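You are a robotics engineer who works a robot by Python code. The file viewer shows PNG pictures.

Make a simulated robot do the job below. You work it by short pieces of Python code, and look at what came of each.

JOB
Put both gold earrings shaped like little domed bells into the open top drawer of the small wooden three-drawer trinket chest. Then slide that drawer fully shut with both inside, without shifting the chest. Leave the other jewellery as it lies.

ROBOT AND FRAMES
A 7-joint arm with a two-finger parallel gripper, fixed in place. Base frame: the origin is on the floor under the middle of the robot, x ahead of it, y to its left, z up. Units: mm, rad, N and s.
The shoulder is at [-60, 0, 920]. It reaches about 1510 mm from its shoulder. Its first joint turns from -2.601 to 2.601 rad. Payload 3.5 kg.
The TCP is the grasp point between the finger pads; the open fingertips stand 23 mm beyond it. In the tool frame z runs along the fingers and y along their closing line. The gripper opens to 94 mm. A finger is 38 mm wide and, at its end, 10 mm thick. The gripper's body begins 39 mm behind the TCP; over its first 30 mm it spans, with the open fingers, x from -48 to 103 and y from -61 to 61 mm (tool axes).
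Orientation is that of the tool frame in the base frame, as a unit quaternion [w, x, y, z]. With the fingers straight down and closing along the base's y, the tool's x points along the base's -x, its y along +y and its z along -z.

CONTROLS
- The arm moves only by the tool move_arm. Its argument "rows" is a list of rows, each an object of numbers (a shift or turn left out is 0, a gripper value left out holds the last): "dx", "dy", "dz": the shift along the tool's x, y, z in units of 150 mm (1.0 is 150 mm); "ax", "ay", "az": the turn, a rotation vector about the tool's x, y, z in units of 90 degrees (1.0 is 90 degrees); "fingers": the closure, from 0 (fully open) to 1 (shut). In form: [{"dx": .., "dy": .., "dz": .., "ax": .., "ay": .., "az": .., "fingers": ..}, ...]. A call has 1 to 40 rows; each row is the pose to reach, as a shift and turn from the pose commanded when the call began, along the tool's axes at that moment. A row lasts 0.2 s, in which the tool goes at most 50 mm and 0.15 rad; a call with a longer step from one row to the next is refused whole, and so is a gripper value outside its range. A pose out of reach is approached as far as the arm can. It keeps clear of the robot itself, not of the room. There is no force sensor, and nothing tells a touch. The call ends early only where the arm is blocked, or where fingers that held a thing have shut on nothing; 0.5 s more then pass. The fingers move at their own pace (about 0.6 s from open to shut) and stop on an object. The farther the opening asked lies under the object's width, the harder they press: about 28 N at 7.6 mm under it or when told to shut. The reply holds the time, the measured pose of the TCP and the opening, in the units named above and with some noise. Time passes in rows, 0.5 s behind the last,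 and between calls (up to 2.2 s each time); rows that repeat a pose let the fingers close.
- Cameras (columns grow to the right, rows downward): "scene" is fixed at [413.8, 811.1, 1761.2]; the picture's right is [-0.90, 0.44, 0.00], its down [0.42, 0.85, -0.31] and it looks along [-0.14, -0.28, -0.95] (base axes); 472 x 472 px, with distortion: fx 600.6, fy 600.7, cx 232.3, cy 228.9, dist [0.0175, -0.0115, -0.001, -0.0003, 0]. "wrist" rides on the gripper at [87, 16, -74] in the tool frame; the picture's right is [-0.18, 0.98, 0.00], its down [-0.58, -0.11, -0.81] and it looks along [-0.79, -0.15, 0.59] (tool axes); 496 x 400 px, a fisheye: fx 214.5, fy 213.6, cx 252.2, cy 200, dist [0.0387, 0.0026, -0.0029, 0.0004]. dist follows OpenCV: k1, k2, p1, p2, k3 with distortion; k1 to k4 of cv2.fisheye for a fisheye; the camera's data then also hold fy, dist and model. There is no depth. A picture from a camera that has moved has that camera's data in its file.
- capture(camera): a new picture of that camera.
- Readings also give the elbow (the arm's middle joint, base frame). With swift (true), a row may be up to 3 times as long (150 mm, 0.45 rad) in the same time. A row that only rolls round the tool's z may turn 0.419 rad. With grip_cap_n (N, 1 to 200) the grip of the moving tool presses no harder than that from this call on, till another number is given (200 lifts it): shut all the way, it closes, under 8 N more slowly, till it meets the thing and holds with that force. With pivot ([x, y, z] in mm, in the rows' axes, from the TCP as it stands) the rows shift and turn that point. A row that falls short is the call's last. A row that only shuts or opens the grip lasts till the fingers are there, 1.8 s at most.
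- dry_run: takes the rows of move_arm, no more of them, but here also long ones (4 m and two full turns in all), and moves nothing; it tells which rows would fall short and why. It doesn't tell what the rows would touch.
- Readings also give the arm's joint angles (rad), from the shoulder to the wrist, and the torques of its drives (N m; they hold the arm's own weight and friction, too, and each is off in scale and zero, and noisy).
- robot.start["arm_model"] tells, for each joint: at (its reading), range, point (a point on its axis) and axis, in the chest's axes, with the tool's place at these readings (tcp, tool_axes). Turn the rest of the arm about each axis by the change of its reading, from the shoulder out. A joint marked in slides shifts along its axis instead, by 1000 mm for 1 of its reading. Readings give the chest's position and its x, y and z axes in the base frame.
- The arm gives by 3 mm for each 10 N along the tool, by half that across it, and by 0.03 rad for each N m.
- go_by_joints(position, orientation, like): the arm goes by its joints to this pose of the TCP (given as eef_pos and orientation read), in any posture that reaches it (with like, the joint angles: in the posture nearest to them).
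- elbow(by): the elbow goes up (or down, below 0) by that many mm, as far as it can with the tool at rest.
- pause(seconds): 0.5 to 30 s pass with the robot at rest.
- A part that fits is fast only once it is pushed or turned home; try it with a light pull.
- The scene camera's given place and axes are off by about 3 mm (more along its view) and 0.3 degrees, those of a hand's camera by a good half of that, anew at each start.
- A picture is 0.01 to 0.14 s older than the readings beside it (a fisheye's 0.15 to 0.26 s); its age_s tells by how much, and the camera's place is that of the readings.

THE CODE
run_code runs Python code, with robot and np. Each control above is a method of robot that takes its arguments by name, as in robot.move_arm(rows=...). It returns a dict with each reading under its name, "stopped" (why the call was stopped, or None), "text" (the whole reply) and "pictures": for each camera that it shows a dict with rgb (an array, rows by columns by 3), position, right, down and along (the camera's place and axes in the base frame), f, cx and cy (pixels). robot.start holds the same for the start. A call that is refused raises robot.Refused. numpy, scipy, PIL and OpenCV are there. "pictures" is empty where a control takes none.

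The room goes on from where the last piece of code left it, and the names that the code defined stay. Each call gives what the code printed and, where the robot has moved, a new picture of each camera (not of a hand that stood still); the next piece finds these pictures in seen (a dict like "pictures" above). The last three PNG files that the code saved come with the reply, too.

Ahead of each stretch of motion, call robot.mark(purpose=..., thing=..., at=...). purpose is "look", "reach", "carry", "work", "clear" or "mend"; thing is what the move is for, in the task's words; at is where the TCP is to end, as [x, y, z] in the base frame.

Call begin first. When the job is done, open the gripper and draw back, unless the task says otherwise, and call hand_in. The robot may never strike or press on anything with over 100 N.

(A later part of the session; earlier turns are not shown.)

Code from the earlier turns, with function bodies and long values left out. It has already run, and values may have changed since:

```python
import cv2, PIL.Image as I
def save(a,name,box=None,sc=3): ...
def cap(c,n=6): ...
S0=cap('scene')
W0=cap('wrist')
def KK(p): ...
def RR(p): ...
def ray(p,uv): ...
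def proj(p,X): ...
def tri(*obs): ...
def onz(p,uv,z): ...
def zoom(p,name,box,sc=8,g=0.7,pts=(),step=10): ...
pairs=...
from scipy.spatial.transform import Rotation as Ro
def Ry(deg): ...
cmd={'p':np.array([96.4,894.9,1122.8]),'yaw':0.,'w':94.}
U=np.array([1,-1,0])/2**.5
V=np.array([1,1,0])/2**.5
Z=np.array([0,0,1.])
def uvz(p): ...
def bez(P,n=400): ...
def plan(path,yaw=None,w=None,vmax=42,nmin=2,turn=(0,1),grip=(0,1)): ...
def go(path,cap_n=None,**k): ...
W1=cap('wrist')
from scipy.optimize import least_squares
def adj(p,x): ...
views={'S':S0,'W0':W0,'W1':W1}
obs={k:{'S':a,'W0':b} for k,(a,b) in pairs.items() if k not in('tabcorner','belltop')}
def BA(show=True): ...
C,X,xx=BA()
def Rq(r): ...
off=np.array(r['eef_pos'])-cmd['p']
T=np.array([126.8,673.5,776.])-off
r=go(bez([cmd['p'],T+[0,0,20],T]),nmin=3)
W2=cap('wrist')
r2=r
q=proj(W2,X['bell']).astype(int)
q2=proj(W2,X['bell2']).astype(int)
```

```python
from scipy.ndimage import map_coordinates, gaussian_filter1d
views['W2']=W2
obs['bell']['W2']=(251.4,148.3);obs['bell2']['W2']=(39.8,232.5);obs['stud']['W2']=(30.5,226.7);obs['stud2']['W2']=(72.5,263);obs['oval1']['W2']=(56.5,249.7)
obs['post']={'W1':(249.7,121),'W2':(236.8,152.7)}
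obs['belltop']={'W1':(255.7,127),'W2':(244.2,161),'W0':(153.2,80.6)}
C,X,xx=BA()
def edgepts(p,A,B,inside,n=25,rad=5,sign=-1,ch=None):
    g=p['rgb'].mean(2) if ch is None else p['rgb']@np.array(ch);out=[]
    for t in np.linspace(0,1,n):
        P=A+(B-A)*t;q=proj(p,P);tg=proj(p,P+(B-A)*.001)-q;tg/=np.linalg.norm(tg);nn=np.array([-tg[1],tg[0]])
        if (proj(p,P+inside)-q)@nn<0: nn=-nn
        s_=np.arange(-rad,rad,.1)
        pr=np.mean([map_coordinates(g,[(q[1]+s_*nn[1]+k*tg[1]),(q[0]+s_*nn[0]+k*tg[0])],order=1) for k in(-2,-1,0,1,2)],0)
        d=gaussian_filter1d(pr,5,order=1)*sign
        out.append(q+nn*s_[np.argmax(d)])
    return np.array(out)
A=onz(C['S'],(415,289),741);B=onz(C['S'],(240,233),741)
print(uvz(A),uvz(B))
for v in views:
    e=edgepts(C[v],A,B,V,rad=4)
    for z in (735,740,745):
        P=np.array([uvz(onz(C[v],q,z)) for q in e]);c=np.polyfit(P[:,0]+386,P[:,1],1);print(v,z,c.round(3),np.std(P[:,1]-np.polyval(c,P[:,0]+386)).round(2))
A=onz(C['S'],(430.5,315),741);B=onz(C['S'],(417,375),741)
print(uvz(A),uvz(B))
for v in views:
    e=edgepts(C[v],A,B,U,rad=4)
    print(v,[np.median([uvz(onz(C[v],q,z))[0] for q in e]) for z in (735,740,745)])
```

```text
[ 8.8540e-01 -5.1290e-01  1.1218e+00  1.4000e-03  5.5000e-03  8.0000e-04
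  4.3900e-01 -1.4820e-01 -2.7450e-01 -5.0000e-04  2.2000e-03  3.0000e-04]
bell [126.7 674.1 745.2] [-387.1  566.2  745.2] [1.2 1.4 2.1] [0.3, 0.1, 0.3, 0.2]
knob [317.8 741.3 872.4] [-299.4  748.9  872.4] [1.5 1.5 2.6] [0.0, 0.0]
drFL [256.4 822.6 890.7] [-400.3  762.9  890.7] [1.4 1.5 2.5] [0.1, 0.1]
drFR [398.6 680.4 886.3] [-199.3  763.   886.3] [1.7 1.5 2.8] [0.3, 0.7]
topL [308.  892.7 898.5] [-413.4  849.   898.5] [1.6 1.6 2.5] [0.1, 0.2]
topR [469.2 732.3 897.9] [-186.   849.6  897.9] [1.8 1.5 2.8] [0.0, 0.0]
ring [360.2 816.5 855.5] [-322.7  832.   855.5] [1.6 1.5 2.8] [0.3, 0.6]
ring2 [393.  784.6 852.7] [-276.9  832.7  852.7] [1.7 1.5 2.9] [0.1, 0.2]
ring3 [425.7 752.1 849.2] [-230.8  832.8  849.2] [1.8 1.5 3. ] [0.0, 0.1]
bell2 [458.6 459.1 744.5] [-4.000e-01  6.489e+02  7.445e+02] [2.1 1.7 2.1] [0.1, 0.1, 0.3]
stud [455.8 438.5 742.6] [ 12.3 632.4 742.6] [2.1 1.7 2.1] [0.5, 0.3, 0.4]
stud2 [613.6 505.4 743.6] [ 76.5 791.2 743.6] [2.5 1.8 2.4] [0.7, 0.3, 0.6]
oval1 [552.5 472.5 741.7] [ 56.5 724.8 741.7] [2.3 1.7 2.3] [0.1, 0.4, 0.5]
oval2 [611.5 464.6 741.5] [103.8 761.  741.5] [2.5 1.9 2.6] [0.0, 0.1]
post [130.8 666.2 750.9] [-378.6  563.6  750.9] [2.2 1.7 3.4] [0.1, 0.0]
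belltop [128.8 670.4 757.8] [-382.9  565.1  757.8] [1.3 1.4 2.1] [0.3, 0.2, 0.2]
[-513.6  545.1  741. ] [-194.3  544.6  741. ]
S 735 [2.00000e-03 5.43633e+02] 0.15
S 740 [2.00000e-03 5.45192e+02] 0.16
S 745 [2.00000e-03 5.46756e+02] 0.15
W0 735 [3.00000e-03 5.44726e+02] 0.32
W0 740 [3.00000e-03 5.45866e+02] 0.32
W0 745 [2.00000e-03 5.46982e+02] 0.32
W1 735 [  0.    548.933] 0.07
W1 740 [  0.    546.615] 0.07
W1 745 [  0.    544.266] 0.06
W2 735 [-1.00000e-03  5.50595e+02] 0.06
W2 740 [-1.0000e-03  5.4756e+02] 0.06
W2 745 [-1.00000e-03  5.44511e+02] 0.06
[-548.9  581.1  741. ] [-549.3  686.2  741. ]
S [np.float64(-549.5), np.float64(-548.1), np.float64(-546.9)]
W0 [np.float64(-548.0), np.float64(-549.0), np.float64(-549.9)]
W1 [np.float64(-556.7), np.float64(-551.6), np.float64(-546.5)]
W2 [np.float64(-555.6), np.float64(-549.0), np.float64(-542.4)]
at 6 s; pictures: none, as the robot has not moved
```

```python
def go_grip(path,w,cap_n=None,**k):
    rows,new=plan(path,**k)
    last=dict(rows[-1]);last['fingers']=float(1-w/94);rows+=[dict(rows[-1]),last]
    r=robot.move_arm(rows=rows,**({'grip_cap_n':cap_n} if cap_n else {}))
    new['w']=w;cmd.update(new);print(cmd);print(r['text']);return r
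r=go_grip([cmd['p'],[126.6,676.4,763.0]],0,cap_n=10)
W3=cap('wrist');r3=r
zoom(W3,'a.png',(180,110,330,210),8,g=.55);
```

```text
{'p': array([126.6, 676.4, 763. ]), 'yaw': 45, 'w': 0}
clock: 9.1
eef_pos: [126.1, 674.5, 765.9]
orientation: [-0.001, -0.384, 0.923, -0.002]
grip_width: 15.7
joint angles: [-1.3, 1.599, 0.045, 0.113, -0.002, -1.599, 0.511]
joint torques: [-2.75, 18.64, 0.71, 2.47, -0.22, -0.41, 0.31]
elbow: [99.4, 579.7, 935.2]
joints allow a turn about the tool's z of: [2.443, -3.491]
chest position: [-60.9, 1.7, 920.1]
chest axes: [[1.0, 0.0, 0.0006], [0.0, 1.0, -0.0013], [-0.0006, 0.0013, 1.0]]
taken
at 9 s; pictures: scene, wrist, a.png
```

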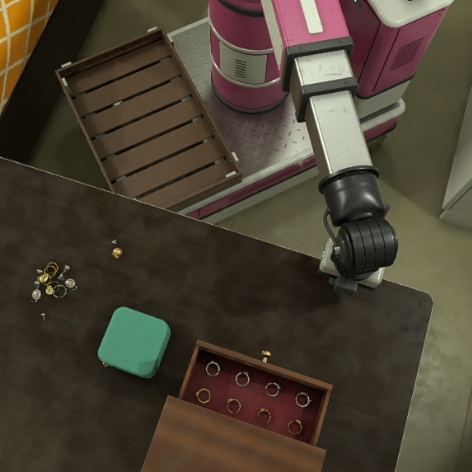

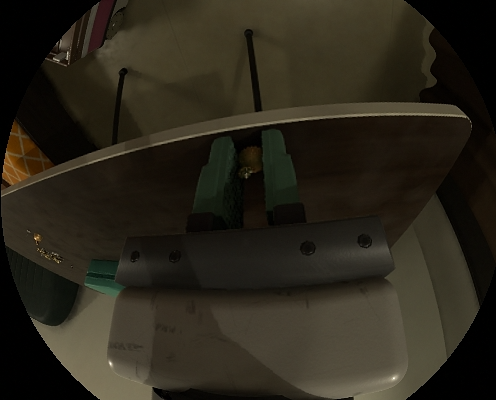

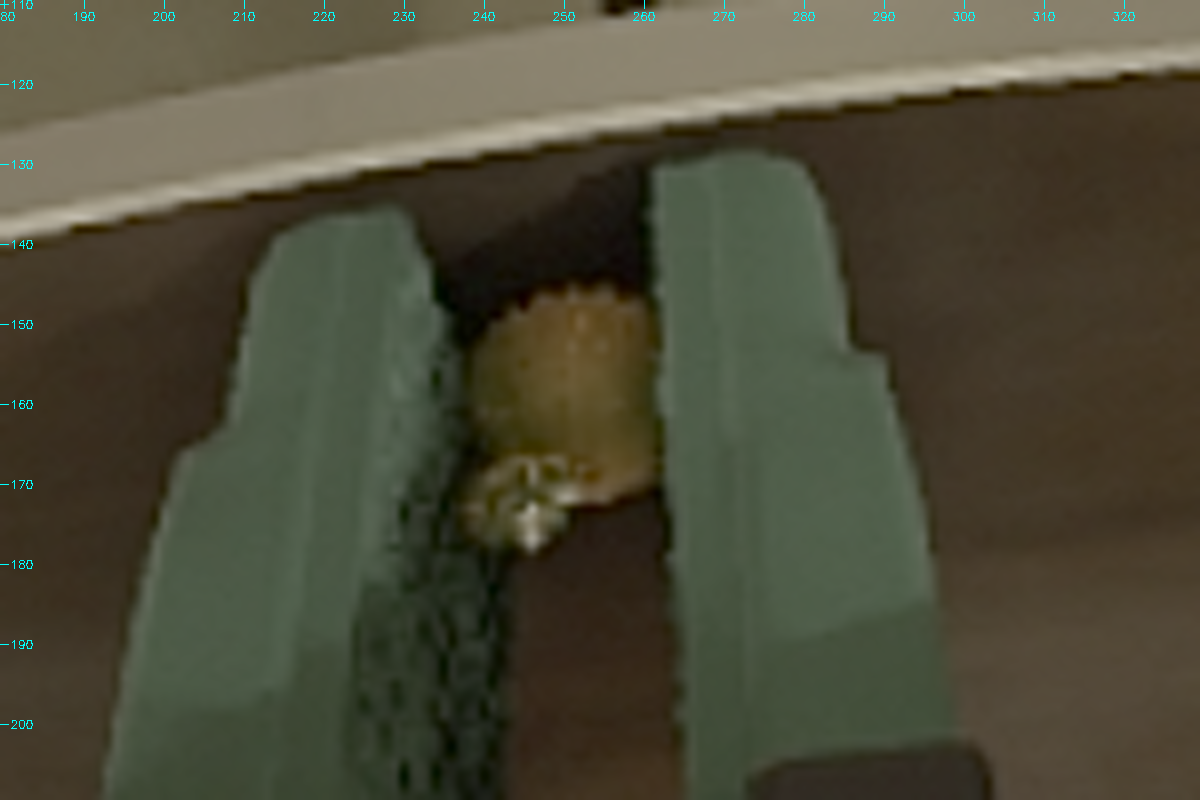

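```python
def P_(u,v,z): return u*U+v*V+z*Z
rings_px={'f1':(302.2,399.2),'f2':(272.2,389),'f3':(242.2,378.7),'f4':(212.4,368.6),'b1':(294.5,426.7),'b2':(263.7,415.8),'b3':(233.3,405.6),'b4':(203.3,395.3)}
for k,q in rings_px.items(): print(k,uvz(onz(C['S'],q,852)))
off=np.array([-0.3,-2.5,2.4])
T=P_(-346,812,930)-off
path=bez([cmd['p'],cmd['p']+[0,0,170],T+P_(-10,-110,60),T+[0,0,40],T])
print([uvz(p).tolist() for p in path[::40]])
robot.mark(purpose='carry',thing='first gold bell earring into the open top drawer',at=P_(-346,812,879).round().tolist())
r=go(path);r4=r
W4=cap('wrist');S4=cap('scene')
zoom(W4,'a.png',(80,50,430,260),3.5,g=.55,step=20);
```

```text
f1 [-369.3  792.5  852. ]
f2 [-323.6  792.6  852. ]
f3 [-277.4  792.6  852. ]
f4 [-231.1  792.8  852. ]
b1 [-369.5  832.4  852. ]
b2 [-323.1  832.2  852. ]
b3 [-277.   832.8  852. ]
b4 [-230.9  833.   852. ]
[[-388.8, 567.8, 763.0], [-387.1, 575.4, 824.4], [-382.8, 595.5, 872.8], [-377.0, 624.7, 909.4], [-370.5, 659.3, 935.2], [-364.1, 696.3, 951.3], [-358.3, 732.4, 958.8], [-353.6, 764.8, 959.0], [-350.2, 790.8, 952.9], [-348.2, 808.0, 941.9]]
14 rows; cmd {'p': array([329.81176003, 821.32965261, 927.6       ]), 'yaw': 45, 'w': 0}
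clock: 12.3
eef_pos: [329.5, 819.9, 929.4]
orientation: [-0.001, -0.384, 0.923, -0.002]
grip_width: 15.7
joint angles: [-1.126, 1.772, 0.162, 0.223, -0.002, -1.772, 0.337]
joint torques: [-2.76, 26.05, 6.24, 8.28, -0.32, -0.43, 0.31]
elbow: [286.0, 732.7, 1085.7]
joints allow a turn about the tool's z of: [2.618, -3.316]
chest position: [-60.7, 2.0, 920.1]
chest axes: [[1.0, 0.0, 0.0005], [0.0, 1.0, -0.0016], [-0.0005, 0.0016, 1.0]]
taken
taken
at 12 s; pictures: scene, wrist, a.png
```

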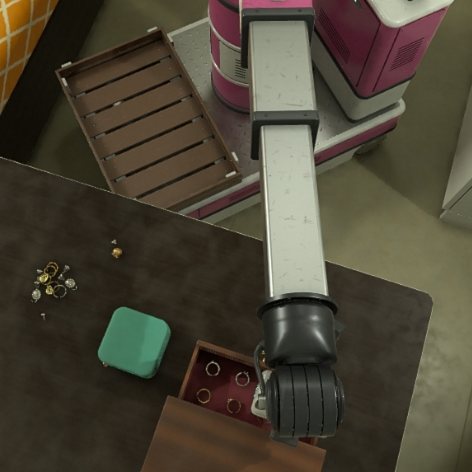

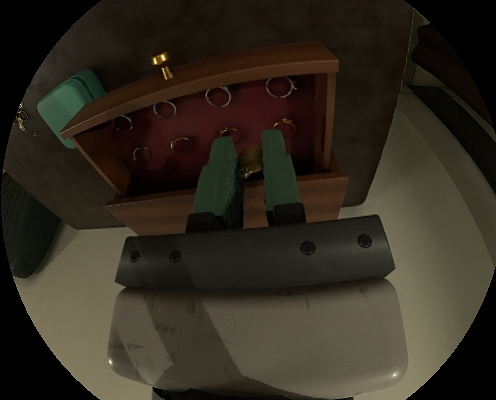

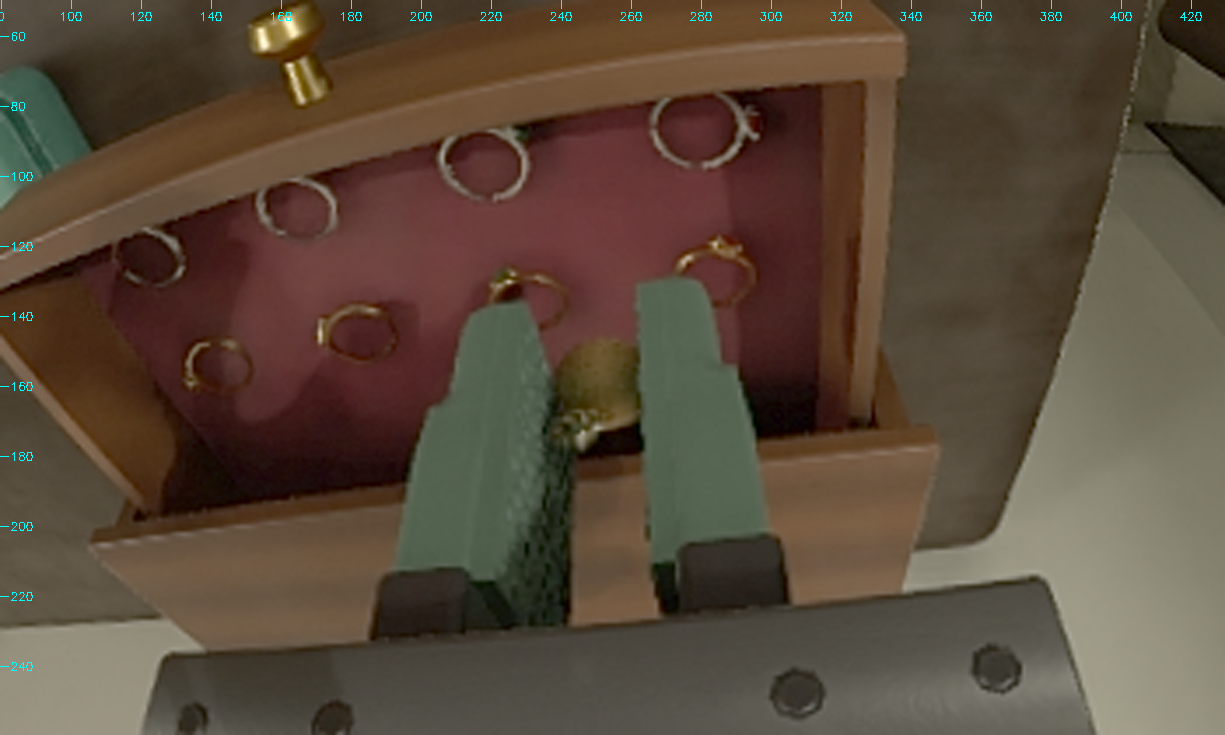

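```python
zoom(W4,'a.png',(50,40,210,215),6,g=.55)
zoom(W4,'b.png',(195,35,360,190),7,g=.55);
```

```text
at 12 s; pictures: a.png, b.png
```

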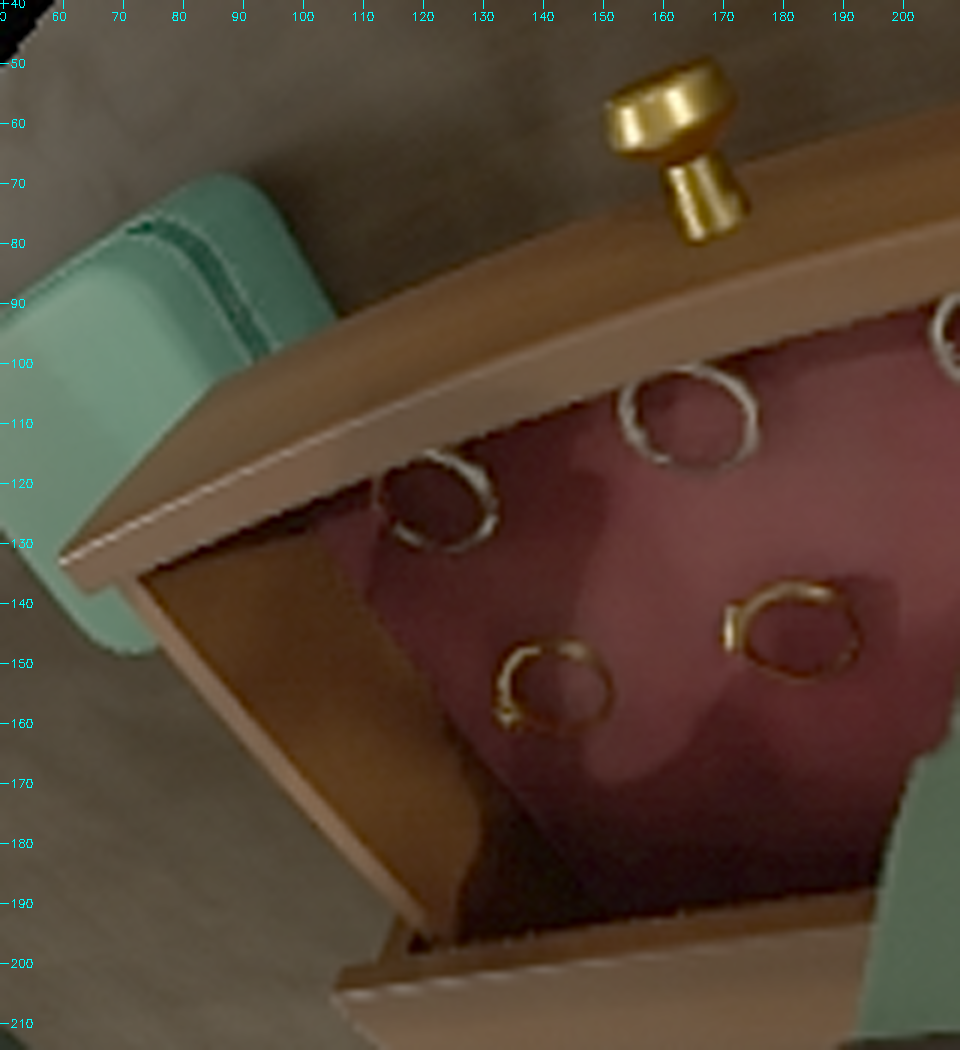

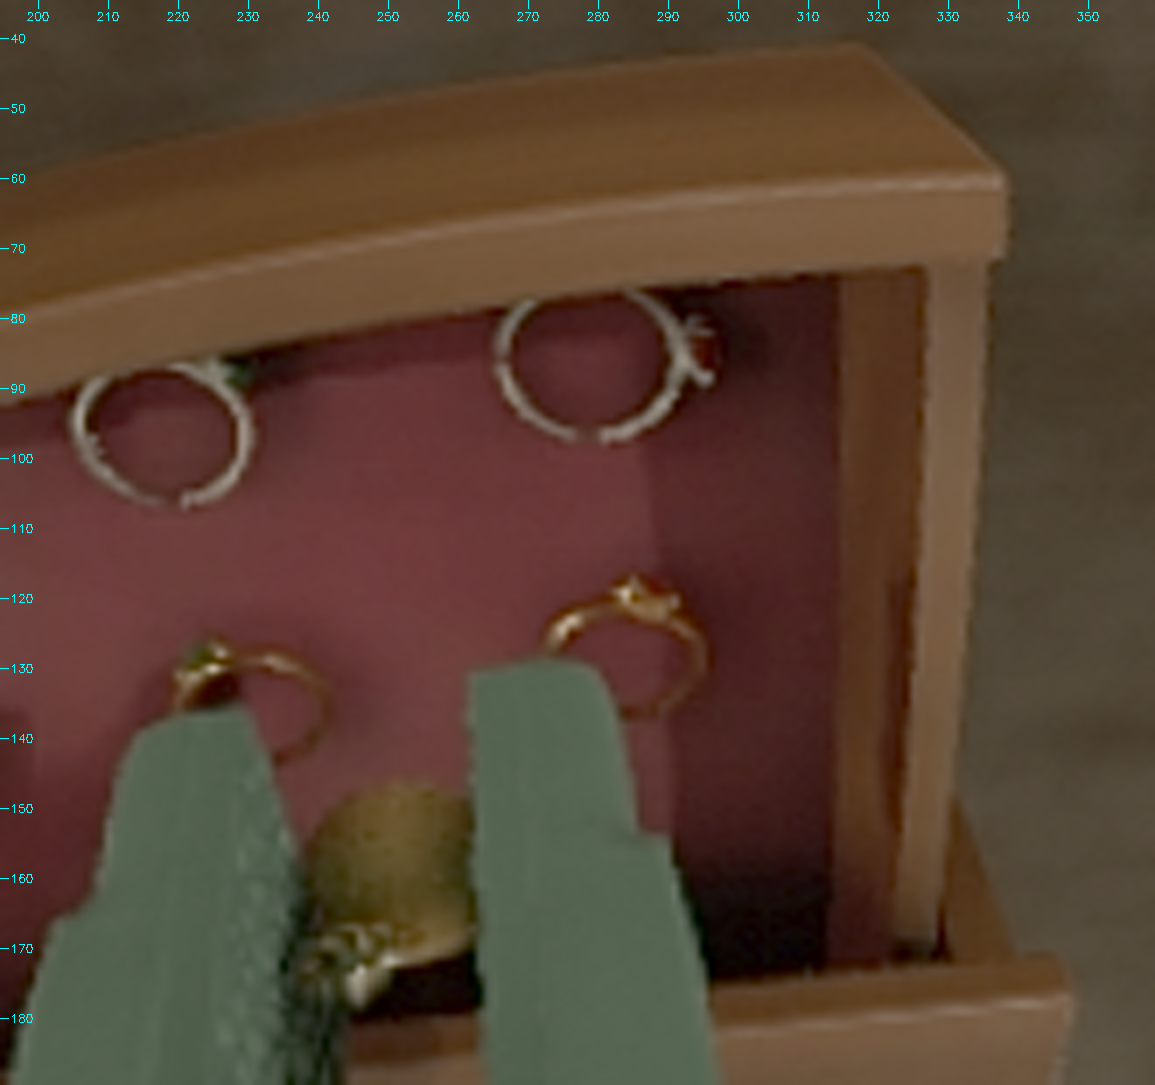

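```python
views['W4']=W4
for k in('ring','ring2','ring3'): obs.pop(k,None)
w4={'f1':(278.8,85.8),'f2':(217.8,96.2),'f3':(164.3,109),'f4':(121.8,122.8),'b1':(284.2,128.8),'b2':(230.5,136.2),'b3':(182.6,144.6),'b4':(142,154)}
for k in w4: obs[k]={'S':rings_px[k],'W4':w4[k]}
obs['knob']['W4']=(161,58.3);obs['drFL']['W4']=(338.7,60.3);obs['drFR']['W4']=(59,133.5);obs['topL']['W4']=(348.2,177);obs['topR']['W4']=(104.5,205.5)
C,X,xx=BA()
for n,q,z in [('sideL top',(339.5,171.5),889),('sideL top in',(330,172),889),('sideR',(112.5,199.5),889),('topL lower',(345.8,171),889),('drFL bottom',(317.5,40.8),846),('drFL back',(338.3,71.3),888)]: print(n,uvz(onz(C['W4'],q,z)))
```

```text
[ 1.7929e+00  2.8080e-01 -1.9075e+00  1.0000e-03  4.4000e-03 -4.0000e-04
  2.4280e-01 -8.8070e-01 -9.2900e-01 -7.0000e-04  5.7000e-03  3.0000e-04]
bell [126.7 674.8 743.3] [-387.5  566.8  743.3] [1.3 1.3 1.8] [0.1, 0.1, 0.4, 0.3]
knob [317.6 743.5 870. ] [-301.2  750.3  870. ] [1.3 1.2 2.3] [0.5, 0.9, 0.4]
drFL [256.4 824.5 890.8] [-401.6  764.3  890.8] [1.1 1.2 1.8] [0.1, 0.4, 0.1]
drFR [399.6 683.  888.8] [-200.4  765.5  888.8] [1.4 1.4 1.9] [0.7, 1.2, 0.3]
topL [308.  894.8 898.8] [-414.9  850.5  898.8] [1.1 1.3 1.7] [0.2, 0.3, 0.1]
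topR [470.1 734.4 897.5] [-186.9  851.8  897.5] [1.5 1.3 1.8] [0.2, 0.2, 0.2]
bell2 [459.9 459.6 742.9] [2.000e-01 6.502e+02 7.429e+02] [1.9 1.7 2.1] [0.0, 0.2, 0.2]
stud [457.2 438.9 741. ] [ 12.9 633.6 741. ] [2.  1.7 2.1] [0.4, 0.3, 0.3]
stud2 [615.6 506.5 742. ] [ 77.1 793.4 742. ] [2.2 1.8 2.3] [0.7, 0.4, 0.6]
oval1 [554.3 473.4 740.1] [ 57.2 726.7 740.1] [2.1 1.8 2.2] [0.0, 0.5, 0.5]
oval2 [613.6 465.6 739.9] [104.7 763.1 739.9] [2.3 1.9 2.6] [0.1, 0.1]
post [130.6 666.5 749.6] [-378.9  563.7  749.6] [2.3 1.6 3.3] [0.1, 0.1]
belltop [129.1 671.  755.9] [-383.2  565.7  755.9] [1.4 1.3 2. ] [0.1, 0.1, 0.1]
f1 [299.6 823.4 851.7] [-370.4  794.1  851.7] [1.2 1.3 2.5] [0.1, 0.0]
f2 [332.2 790.9 852.4] [-324.3  794.2  852.4] [1.3 1.2 2.4] [0.3, 0.1]
f3 [364.9 758.3 851.9] [-278.2  794.2  851.9] [1.3 1.2 2.2] [0.2, 0.1]
f4 [397.9 725.9 851.6] [-231.9  794.6  851.6] [1.4 1.3 2.1] [0.0, 0.0]
b1 [327.6 852.1 851.8] [-370.9  834.2  851.8] [1.2 1.4 2.2] [0.1, 0.1]
b2 [360.5 819.  851.9] [-324.3  834.   851.9] [1.3 1.3 2.1] [0.0, 0.0]
b3 [393.6 786.6 850.8] [-277.9  834.5  850.8] [1.4 1.3 2.1] [0.1, 0.1]
b4 [426.4 753.8 851.5] [-231.5  834.6  851.5] [1.5 1.3 2.1] [0.3, 0.2]
sideL top [-411.   854.4  889. ]
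sideL top in [-403.1  853.9  889. ]
sideR [-193.   854.2  889. ]
topL lower [-416.5  854.5  889. ]
drFL bottom [-401.4  764.   846. ]
drFL back [-402.6  771.9  888. ]
at 12 s; pictures: none, as the robot has not moved
```

```python
off=np.array(r['eef_pos'])-cmd['p'];print(off)
T=P_(-347.3,813,879)-off
r=go_grip([cmd['p'],T],26,nmin=4);r5=r
W5=cap('wrist')
zoom(W5,'a.png',(120,70,380,230),4.5,g=.5,step=20);
```

```text
[-0.31176003 -1.42965261  1.8       ]
{'p': array([329.61138803, 821.88565082, 877.2       ]), 'yaw': 45, 'w': 26}
clock: 13.9
eef_pos: [328.5, 820.1, 879.8]
orientation: [-0.001, -0.384, 0.923, -0.002]
grip_width: 25.7
joint angles: [-1.127, 1.717, 0.159, 0.22, -0.002, -1.717, 0.337]
joint torques: [-2.28, 26.01, 4.68, 6.57, -0.29, -0.49, 0.33]
elbow: [285.6, 731.4, 1038.9]
joints allow a turn about the tool's z of: [2.618, -3.316]
chest position: [-60.7, 1.9, 920.1]
chest axes: [[1.0, 0.0, 0.0005], [0.0, 1.0, -0.0015], [-0.0005, 0.0015, 1.0]]
taken
at 14 s; pictures: scene, wrist, a.png
```

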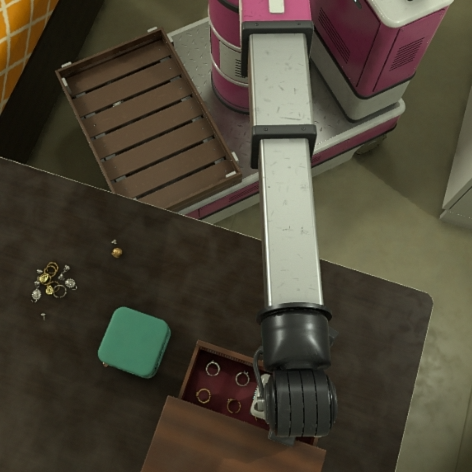

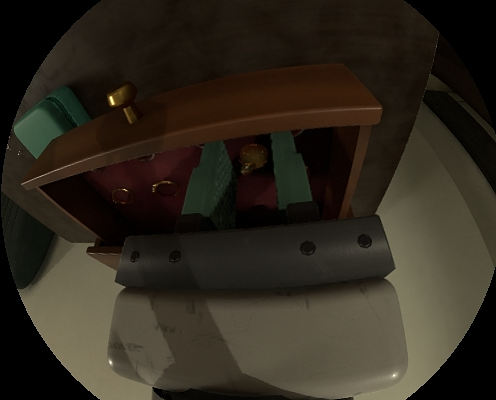

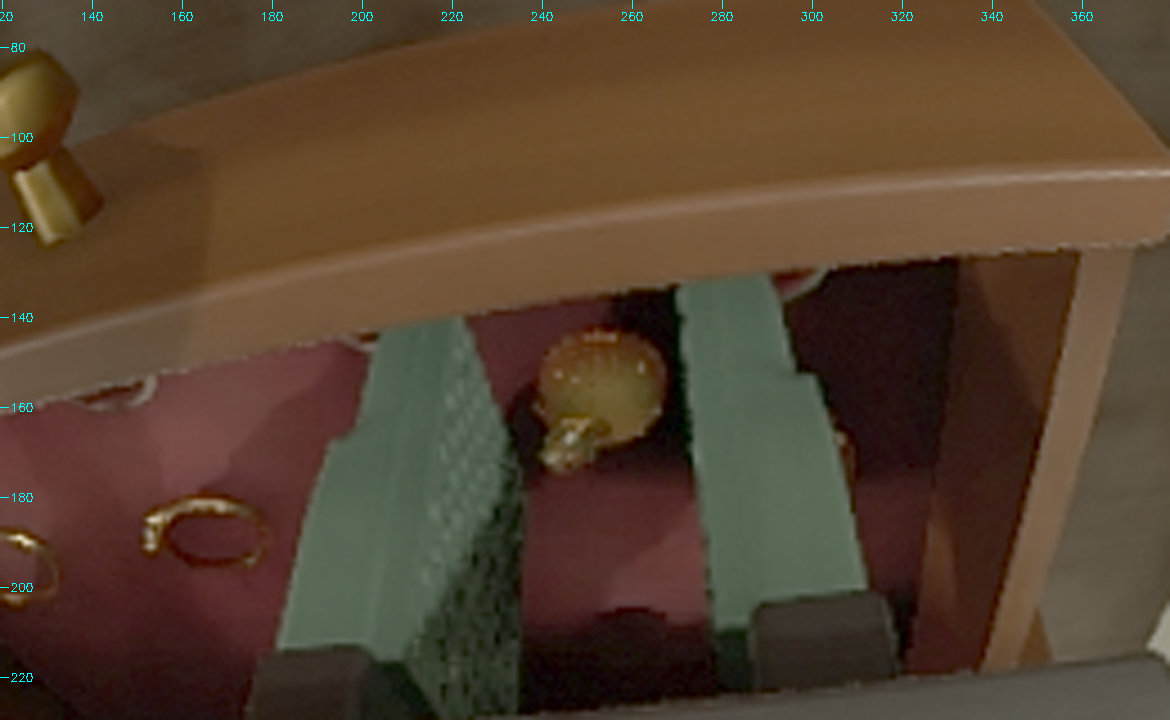

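```python
T=np.array([459.8,463.5,792])-np.array([-1.3,-1.8,2.4])
path=bez([cmd['p'],cmd['p']+[0,0,90],cmd['p']+[0,0,130],T+[0,0,190],T+[0,0,60],T])
print([uvz(p).tolist() for p in path[::25]])
robot.mark(purpose='reach',thing='second gold bell earring',at=[460,463,766])
r=go(path,yaw=82.5,w=44,turn=(.2,.9),grip=(.2,.7));r6=r
W6=cap('wrist');S6=cap('scene')
zoom(W6,'a.png',(60,70,380,250),4,g=.55,step=20,pts=[X['bell2'],X['stud']])
q=proj(W6,X['bell2']).astype(int)
zoom(W6,'b.png',(q[0]-25,q[1]-38,q[0]+25,q[1]+26),15,step=5)
zoom(S6,'c.png',(135,330,345,472),6);
```

```text
[[-348.1, 814.2, 877.2], [-347.3, 813.9, 903.4], [-342.5, 811.7, 925.4], [-331.1, 806.4, 942.9], [-312.1, 797.6, 955.7], [-285.6, 785.4, 963.5], [-252.6, 770.2, 966.3], [-214.9, 752.8, 964.0], [-174.7, 734.3, 956.6], [-134.6, 715.8, 944.5], [-97.1, 698.5, 928.0], [-64.3, 683.3, 907.7], [-38.0, 671.2, 884.5], [-19.3, 662.6, 859.5], [-8.2, 657.5, 834.0], [-3.7, 655.4, 809.8]]
19 rows; cmd {'p': array([461.1, 465.3, 789.6]), 'yaw': 82.5, 'w': 44}
clock: 18.0
eef_pos: [461.4, 464.7, 793.5]
orientation: [0.0, -0.658, 0.753, 0.001]
grip_width: 44.1
joint angles: [-0.724, 1.637, 0.054, 0.106, 0.003, -1.635, -0.714]
joint torques: [-2.8, 18.92, 2.42, 4.0, -0.25, -0.44, 0.32]
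elbow: [387.2, 396.0, 958.1]
joints allow a turn about the tool's z of: [3.665, -2.269]
chest position: [-60.4, 1.4, 919.9]
chest axes: [[1.0, 0.0, 0.0004], [0.0, 1.0, -0.001], [-0.0004, 0.001, 1.0]]
taken
taken
at 18 s; pictures: scene, wrist, a.png, b.png, c.png
```

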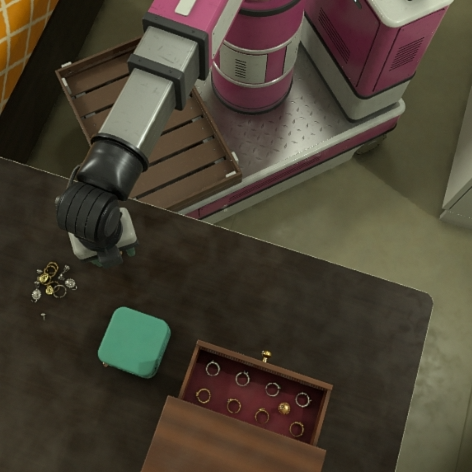

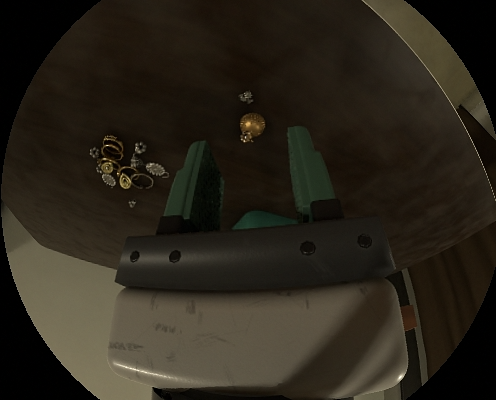

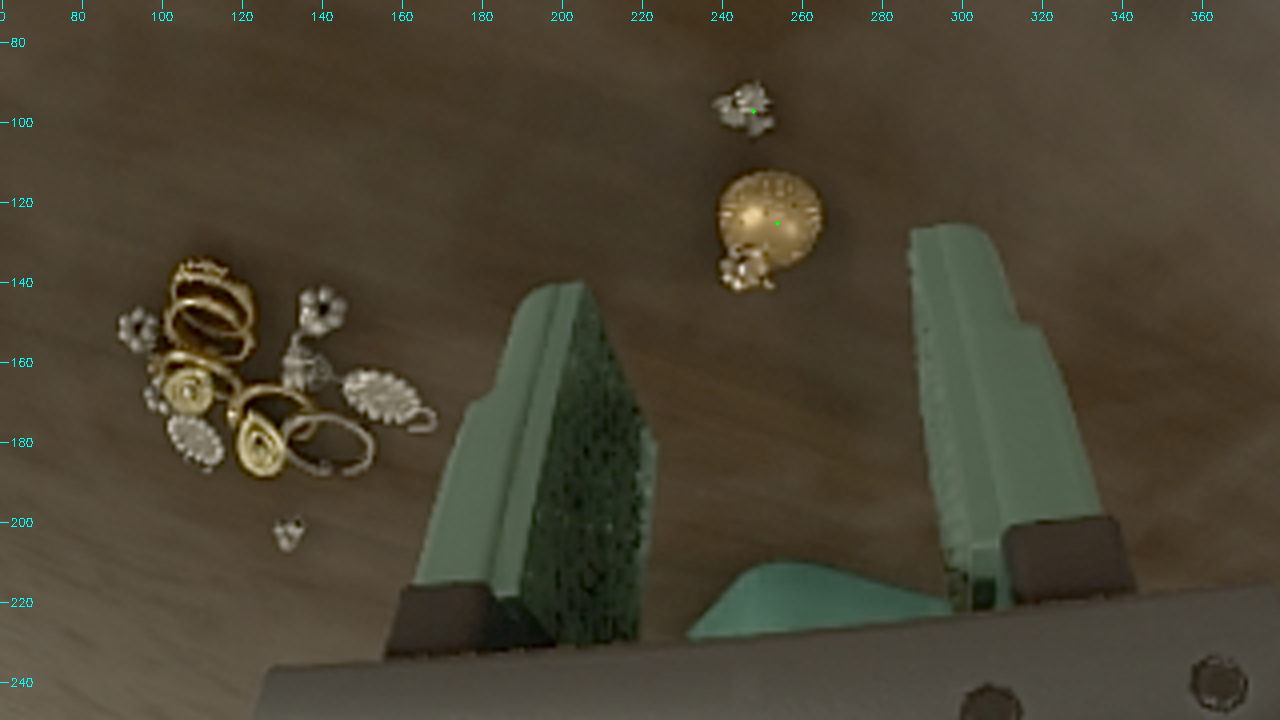

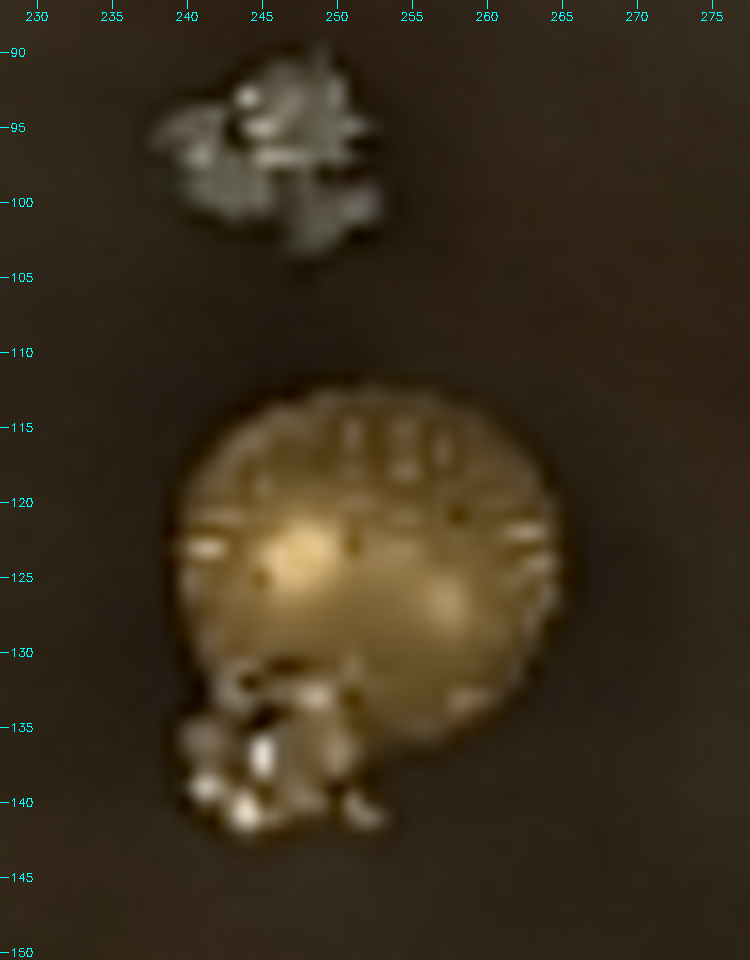

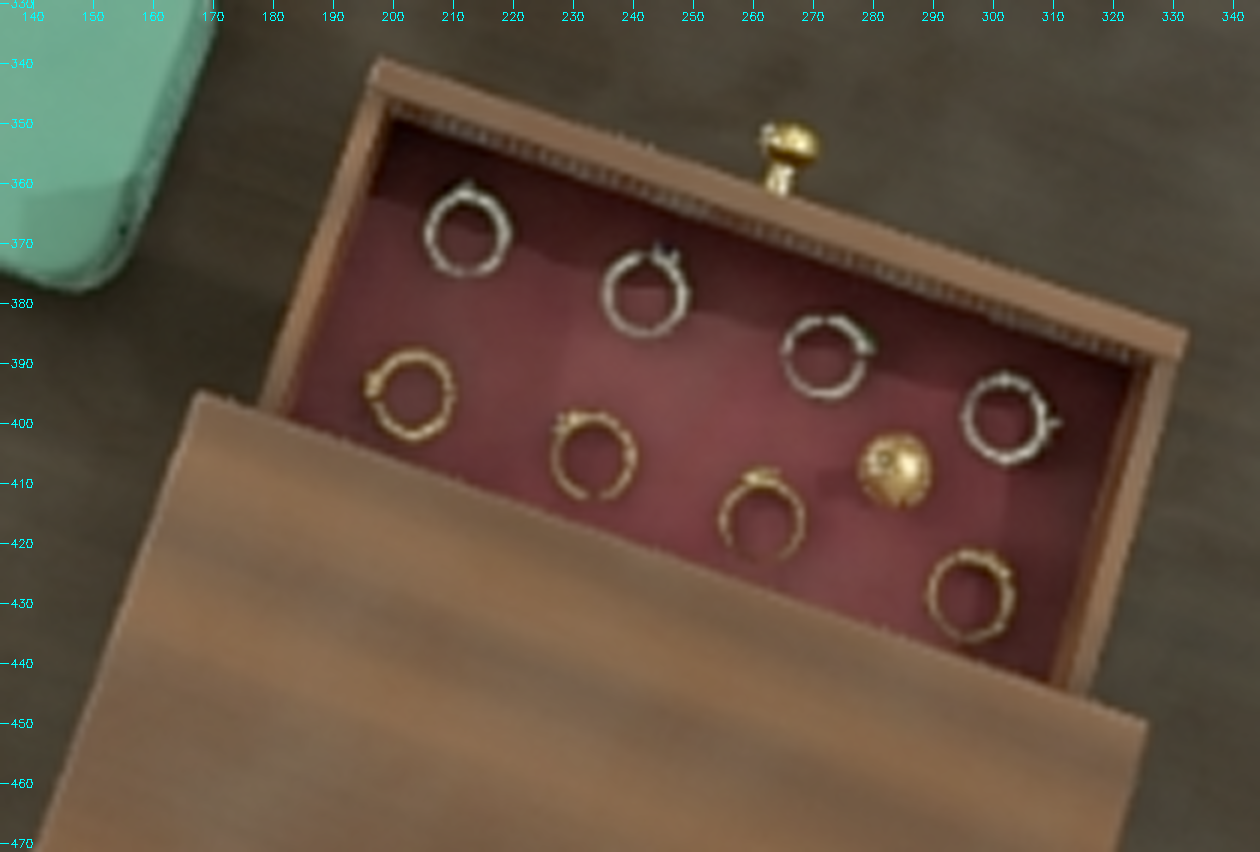

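```python
views['W6']=W6
obs['bell2']['W6']=(252.2,124.5);obs['stud']['W6']=(246,96.7);obs['stud2']['W6']=(131.8,202.8);obs['oval1']['W6']=(155.2,168.7);obs['oval2']['W6']=(108.3,179.2)
C,X,xx=BA()
for z in (742,745,748):
    print(z,[ (Rq(r).T@(onz(C['W6'],q,z)-r['eef_pos'])).round(1) for q in [(252.2,124.5),(238,95.5),(253,100),(248,103.5)]])
print('bell1 in tool',Rq(r2).T@(X['bell']-r2['eef_pos']),'size',26.2*np.linalg.norm(X['bell']-W2['position']),25.2*np.linalg.norm(X['bell2']-W6['position']))
```

```text
[ 1.7258e+00  2.3440e-01 -2.3895e+00  1.5000e-03  4.1000e-03  4.0000e-04
 -1.7170e-01 -9.5810e-01 -9.2030e-01 -1.1000e-03  4.8000e-03  1.4000e-03]
bell [126.9 674.3 743.3] [-387.1  566.5  743.3] [1.2 1.1 1.7] [0.1, 0.1, 0.4, 0.3]
knob [317.8 743.  869.8] [-300.7  750.1  869.8] [1.1 1.1 2.2] [0.6, 0.9, 0.4]
drFL [256.7 824.  890.8] [-401.1  764.2  890.8] [1.  1.  1.8] [0.1, 0.5, 0.1]
drFR [399.8 682.3 888.6] [-199.7  765.1  888.6] [1.1 1.2 1.7] [0.7, 1.1, 0.3]
topL [308.4 894.3 898.8] [-414.3  850.4  898.8] [1.  1.1 1.7] [0.1, 0.3, 0.1]
topR [470.4 733.7 897.4] [-186.2  851.5  897.4] [1.1 1.1 1.7] [0.2, 0.2, 0.2]
bell2 [460.1 458.2 742.3] [  1.4 649.3 742.3] [1.  1.3 1.7] [0.1, 0.3, 0.3, 0.2]
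stud [457.5 437.5 740.4] [ 14.1 632.8 740.4] [1.  1.2 1.7] [0.3, 0.5, 0.3, 0.1]
stud2 [615.9 505.2 741.6] [ 78.3 792.8 741.6] [1.2 1.3 1.8] [0.7, 0.4, 0.6, 0.0]
oval1 [554.5 472.4 740.1] [ 58.1 726.1 740.1] [1.1 1.3 1.8] [0.1, 0.4, 0.6, 0.1]
oval2 [613.6 464.8 740.2] [105.3 762.5 740.2] [1.3 1.3 1.8] [0.1, 0.3, 0.1]
post [130.9 666.1 749.4] [-378.5  563.6  749.4] [2.2 1.6 3.3] [0.1, 0.1]
belltop [129.3 670.6 755.8] [-382.8  565.6  755.8] [1.3 1.2 1.9] [0.2, 0.1, 0.1]
f1 [299.8 822.9 851.8] [-369.9  793.9  851.8] [1.1 1.1 2.4] [0.1, 0.0]
f2 [332.5 790.4 852.3] [-323.8  794.   852.3] [1.1 1.  2.2] [0.2, 0.1]
f3 [365.1 757.7 851.8] [-277.6  794.   851.8] [1.1 1.1 2. ] [0.2, 0.1]
f4 [398.2 725.2 851.4] [-231.3  794.3  851.4] [1.1 1.1 1.9] [0.0, 0.0]
b1 [327.9 851.6 851.8] [-370.3  834.   851.8] [1.1 1.1 2.1] [0.1, 0.1]
b2 [360.8 818.5 851.8] [-323.7  833.9  851.8] [1.1 1.1 2. ] [0.0, 0.0]
b3 [393.9 786.  850.7] [-277.2  834.3  850.7] [1.1 1.  2. ] [0.1, 0.1]
b4 [426.7 753.1 851.3] [-230.8  834.3  851.3] [1.1 1.1 1.9] [0.3, 0.2]
742 [array([ 6.7,  0.3, 51.5]), array([30.2, -4.4, 51.5]), array([25.3,  4.2, 51.5]), array([23.4,  0.7, 51.5])]
745 [array([ 8.6,  0.7, 48.5]), array([31.6, -3.8, 48.5]), array([26.8,  4.5, 48.5]), array([24.9,  1. , 48.5])]
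748 [array([10.6,  1. , 45.5]), array([33. , -3.4, 45.5]), array([28.4,  4.7, 45.5]), array([26.5,  1.3, 45.5])]
bell1 in tool [-0.78100636 -0.17881265 33.77676907] size 3612.114091225555 3770.6633789365806
at 18 s; pictures: none, as the robot has not moved
```

```python
off=np.array(r['eef_pos'])-cmd['p'];print(off)
T=np.array([460.3,460.7,765.7])-off
r=go_grip(bez([cmd['p'],T+[0,0,12],T]),0,cap_n=10,nmin=3);r7=r
W7=cap('wrist')
zoom(W7,'a.png',(180,100,330,200),8,g=.55);
```

```text
[ 0.3 -0.6  3.9]
{'p': array([460. , 461.3, 761.8]), 'yaw': 82.5, 'w': 0}
clock: 21.9
eef_pos: [461.0, 459.3, 764.0]
orientation: [-0.002, -0.659, 0.752, -0.001]
grip_width: 16.0
joint angles: [-0.723, 1.597, 0.052, 0.105, 0.002, -1.602, -0.717]
joint torques: [-2.25, 18.46, 0.61, 2.65, -0.21, -0.55, 0.23]
elbow: [385.7, 393.2, 935.9]
joints allow a turn about the tool's z of: [3.665, -2.269]
chest position: [-60.5, 1.4, 919.9]
chest axes: [[1.0, 0.0, 0.0004], [0.0, 1.0, -0.0009], [-0.0004, 0.0009, 1.0]]
taken
at 22 s; pictures: scene, wrist, a.png
```

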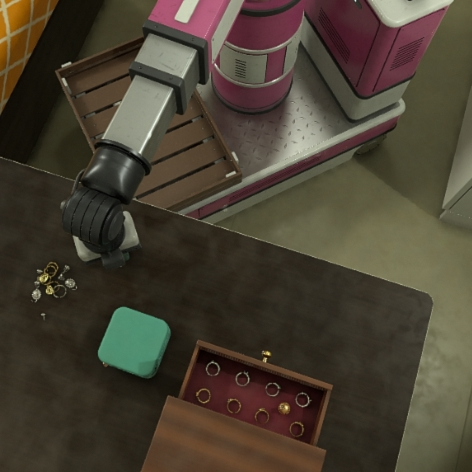

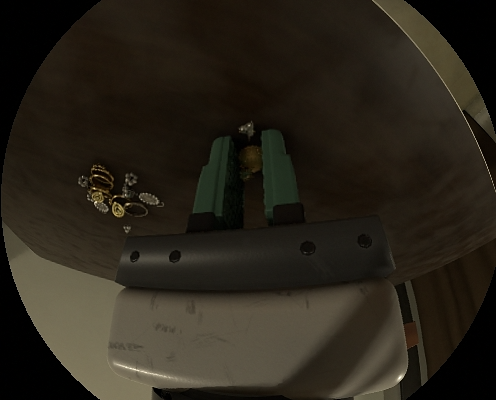

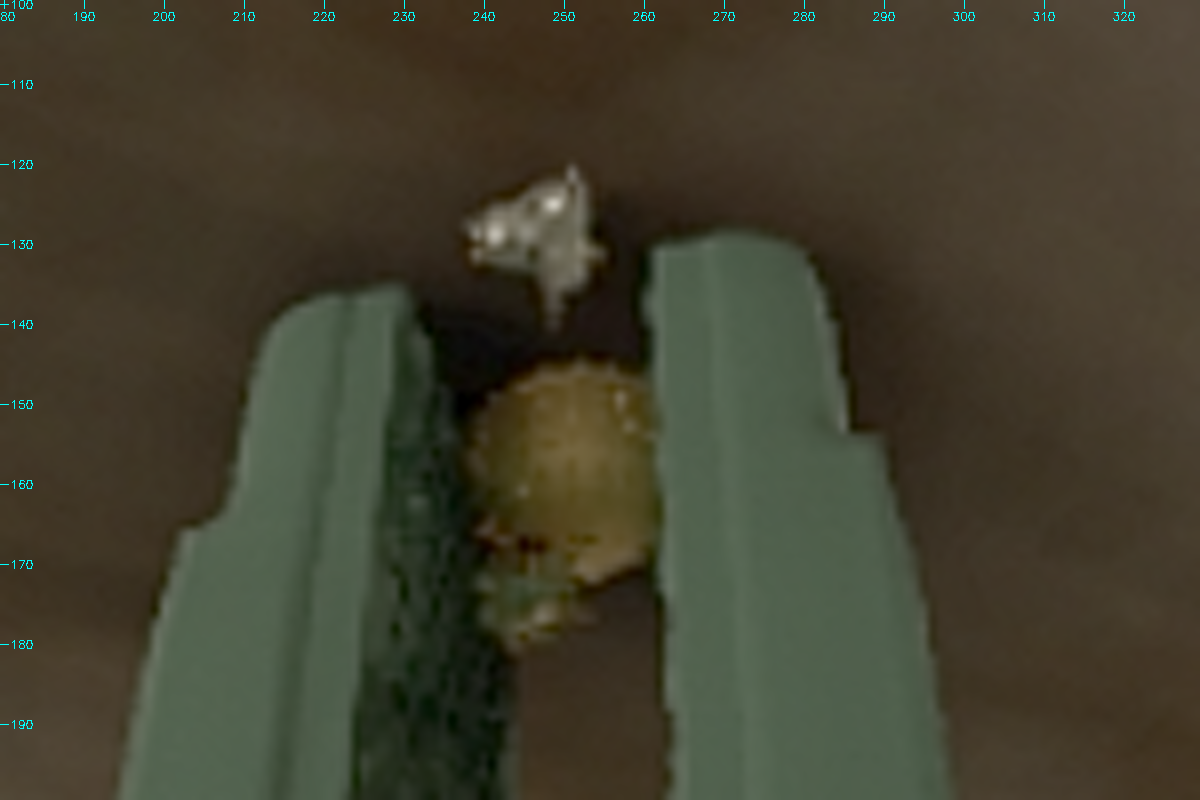

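```python
off=np.array([-0.6,-1.7,2.4])
T=P_(-253.5,807,881)-off
path=np.vstack([bez([cmd['p'],cmd['p']+[0,0,70],cmd['p']+[0,0,220],T+[0,0,130],T+[0,0,80],T+[0,0,20]]),T])
print([uvz(p).tolist() for p in path[::20]])
robot.mark(purpose='carry',thing='second gold bell earring into the open top drawer',at=P_(-253.5,807,881).round().tolist())
r=go(path,yaw=45,turn=(.1,.75));r8=r
print(uvz(np.array(r['eef_pos'])))
W8=cap('wrist')
zoom(W8,'a.png',(100,70,420,250),4,g=.5,step=20);
```

```text
[[-0.9, 651.5, 761.8], [-1.2, 651.6, 781.1], [-3.1, 652.8, 803.0], [-7.7, 655.7, 826.2], [-15.7, 660.6, 849.7], [-27.3, 667.8, 872.5], [-42.5, 677.2, 893.8], [-60.8, 688.6, 913.0], [-81.8, 701.6, 929.7], [-104.5, 715.7, 943.4], [-128.2, 730.4, 953.9], [-151.8, 745.1, 961.0], [-174.5, 759.1, 964.9], [-195.3, 772.1, 965.4], [-213.5, 783.4, 962.8], [-228.6, 792.7, 957.3], [-240.0, 799.8, 949.1], [-247.8, 804.6, 938.7], [-252.2, 807.4, 926.4], [-254.0, 808.5, 912.6], [-254.3, 808.6, 878.6]]
17 rows; cmd {'p': array([391.98360339, 751.58674145, 878.6       ]), 'yaw': 45, 'w': 0}
clock: 25.7
eef_pos: [391.7, 750.5, 880.7]
orientation: [-0.001, -0.385, 0.923, 0.001]
grip_width: 16.0
joint angles: [-1.026, 1.724, 0.15, 0.195, 0.003, -1.723, 0.239]
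joint torques: [-2.08, 24.68, 4.73, 6.73, -0.29, -0.46, 0.3]
elbow: [343.1, 662.6, 1040.3]
joints allow a turn about the tool's z of: [2.618, -3.142]
chest position: [-60.5, 1.8, 919.9]
chest axes: [[1.0, 0.0, 0.0004], [0.0, 1.0, -0.0014], [-0.0004, 0.0014, 1.0]]
[-253.7  807.7  880.7]
taken
at 26 s; pictures: scene, wrist, a.png
```

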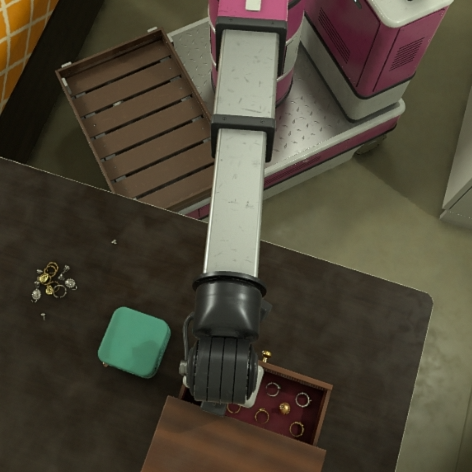

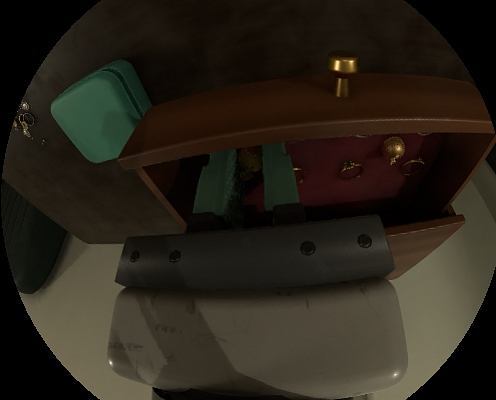

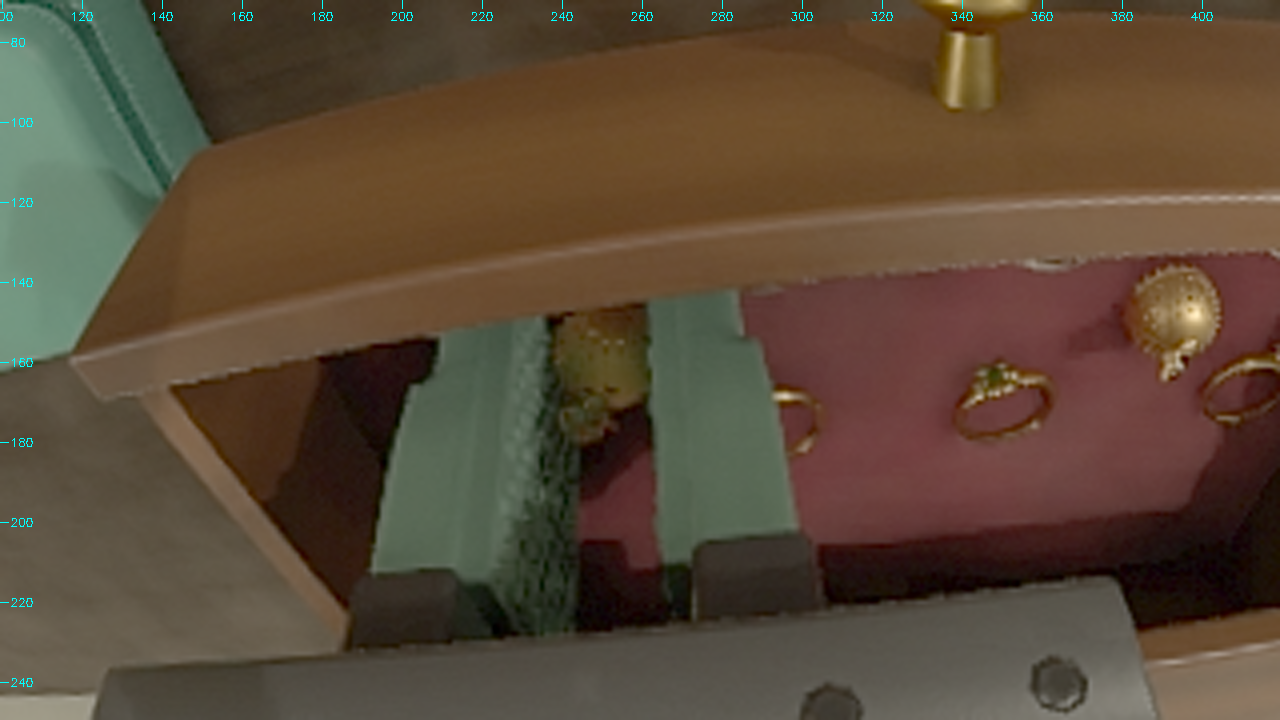

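```python
robot.mark(purpose='clear',thing='second gold bell earring',at=r['eef_pos'])
r=robot.move_arm(rows=[dict(fingers=1-23/94)]);cmd['w']=23;print(r['text']);r9=r
W9=cap('wrist')
zoom(W9,'a.png',(100,40,496,250),3.2,g=.5,step=20)
a=np.hstack([zoom(W9,None,(315,42,375,102),10,g=.5),zoom(W5,None,(95,72,155,132),10,g=.5)]);I.fromarray(a).save('b.png')
a=np.hstack([zoom(W9,None,(430,185,480,235),12,g=.45),zoom(W5,None,(75,220,125,270),12,g=.45)]);I.fromarray(a).save('c.png')
```

```text
clock: 26.2
eef_pos: [391.9, 750.1, 881.2]
orientation: [0.0, -0.385, 0.923, 0.0]
grip_width: 22.7
joint angles: [-1.026, 1.724, 0.15, 0.195, 0.002, -1.723, 0.237]
joint torques: [-2.16, 24.46, 4.85, 7.16, -0.27, -0.5, 0.24]
elbow: [343.1, 662.6, 1040.3]
joints allow a turn about the tool's z of: [2.618, -3.142]
chest position: [-60.5, 1.8, 919.9]
chest axes: [[1.0, 0.0, 0.0004], [0.0, 1.0, -0.0014], [-0.0004, 0.0014, 1.0]]
taken
at 26 s; pictures: scene, wrist, a.png, b.png, c.png
```

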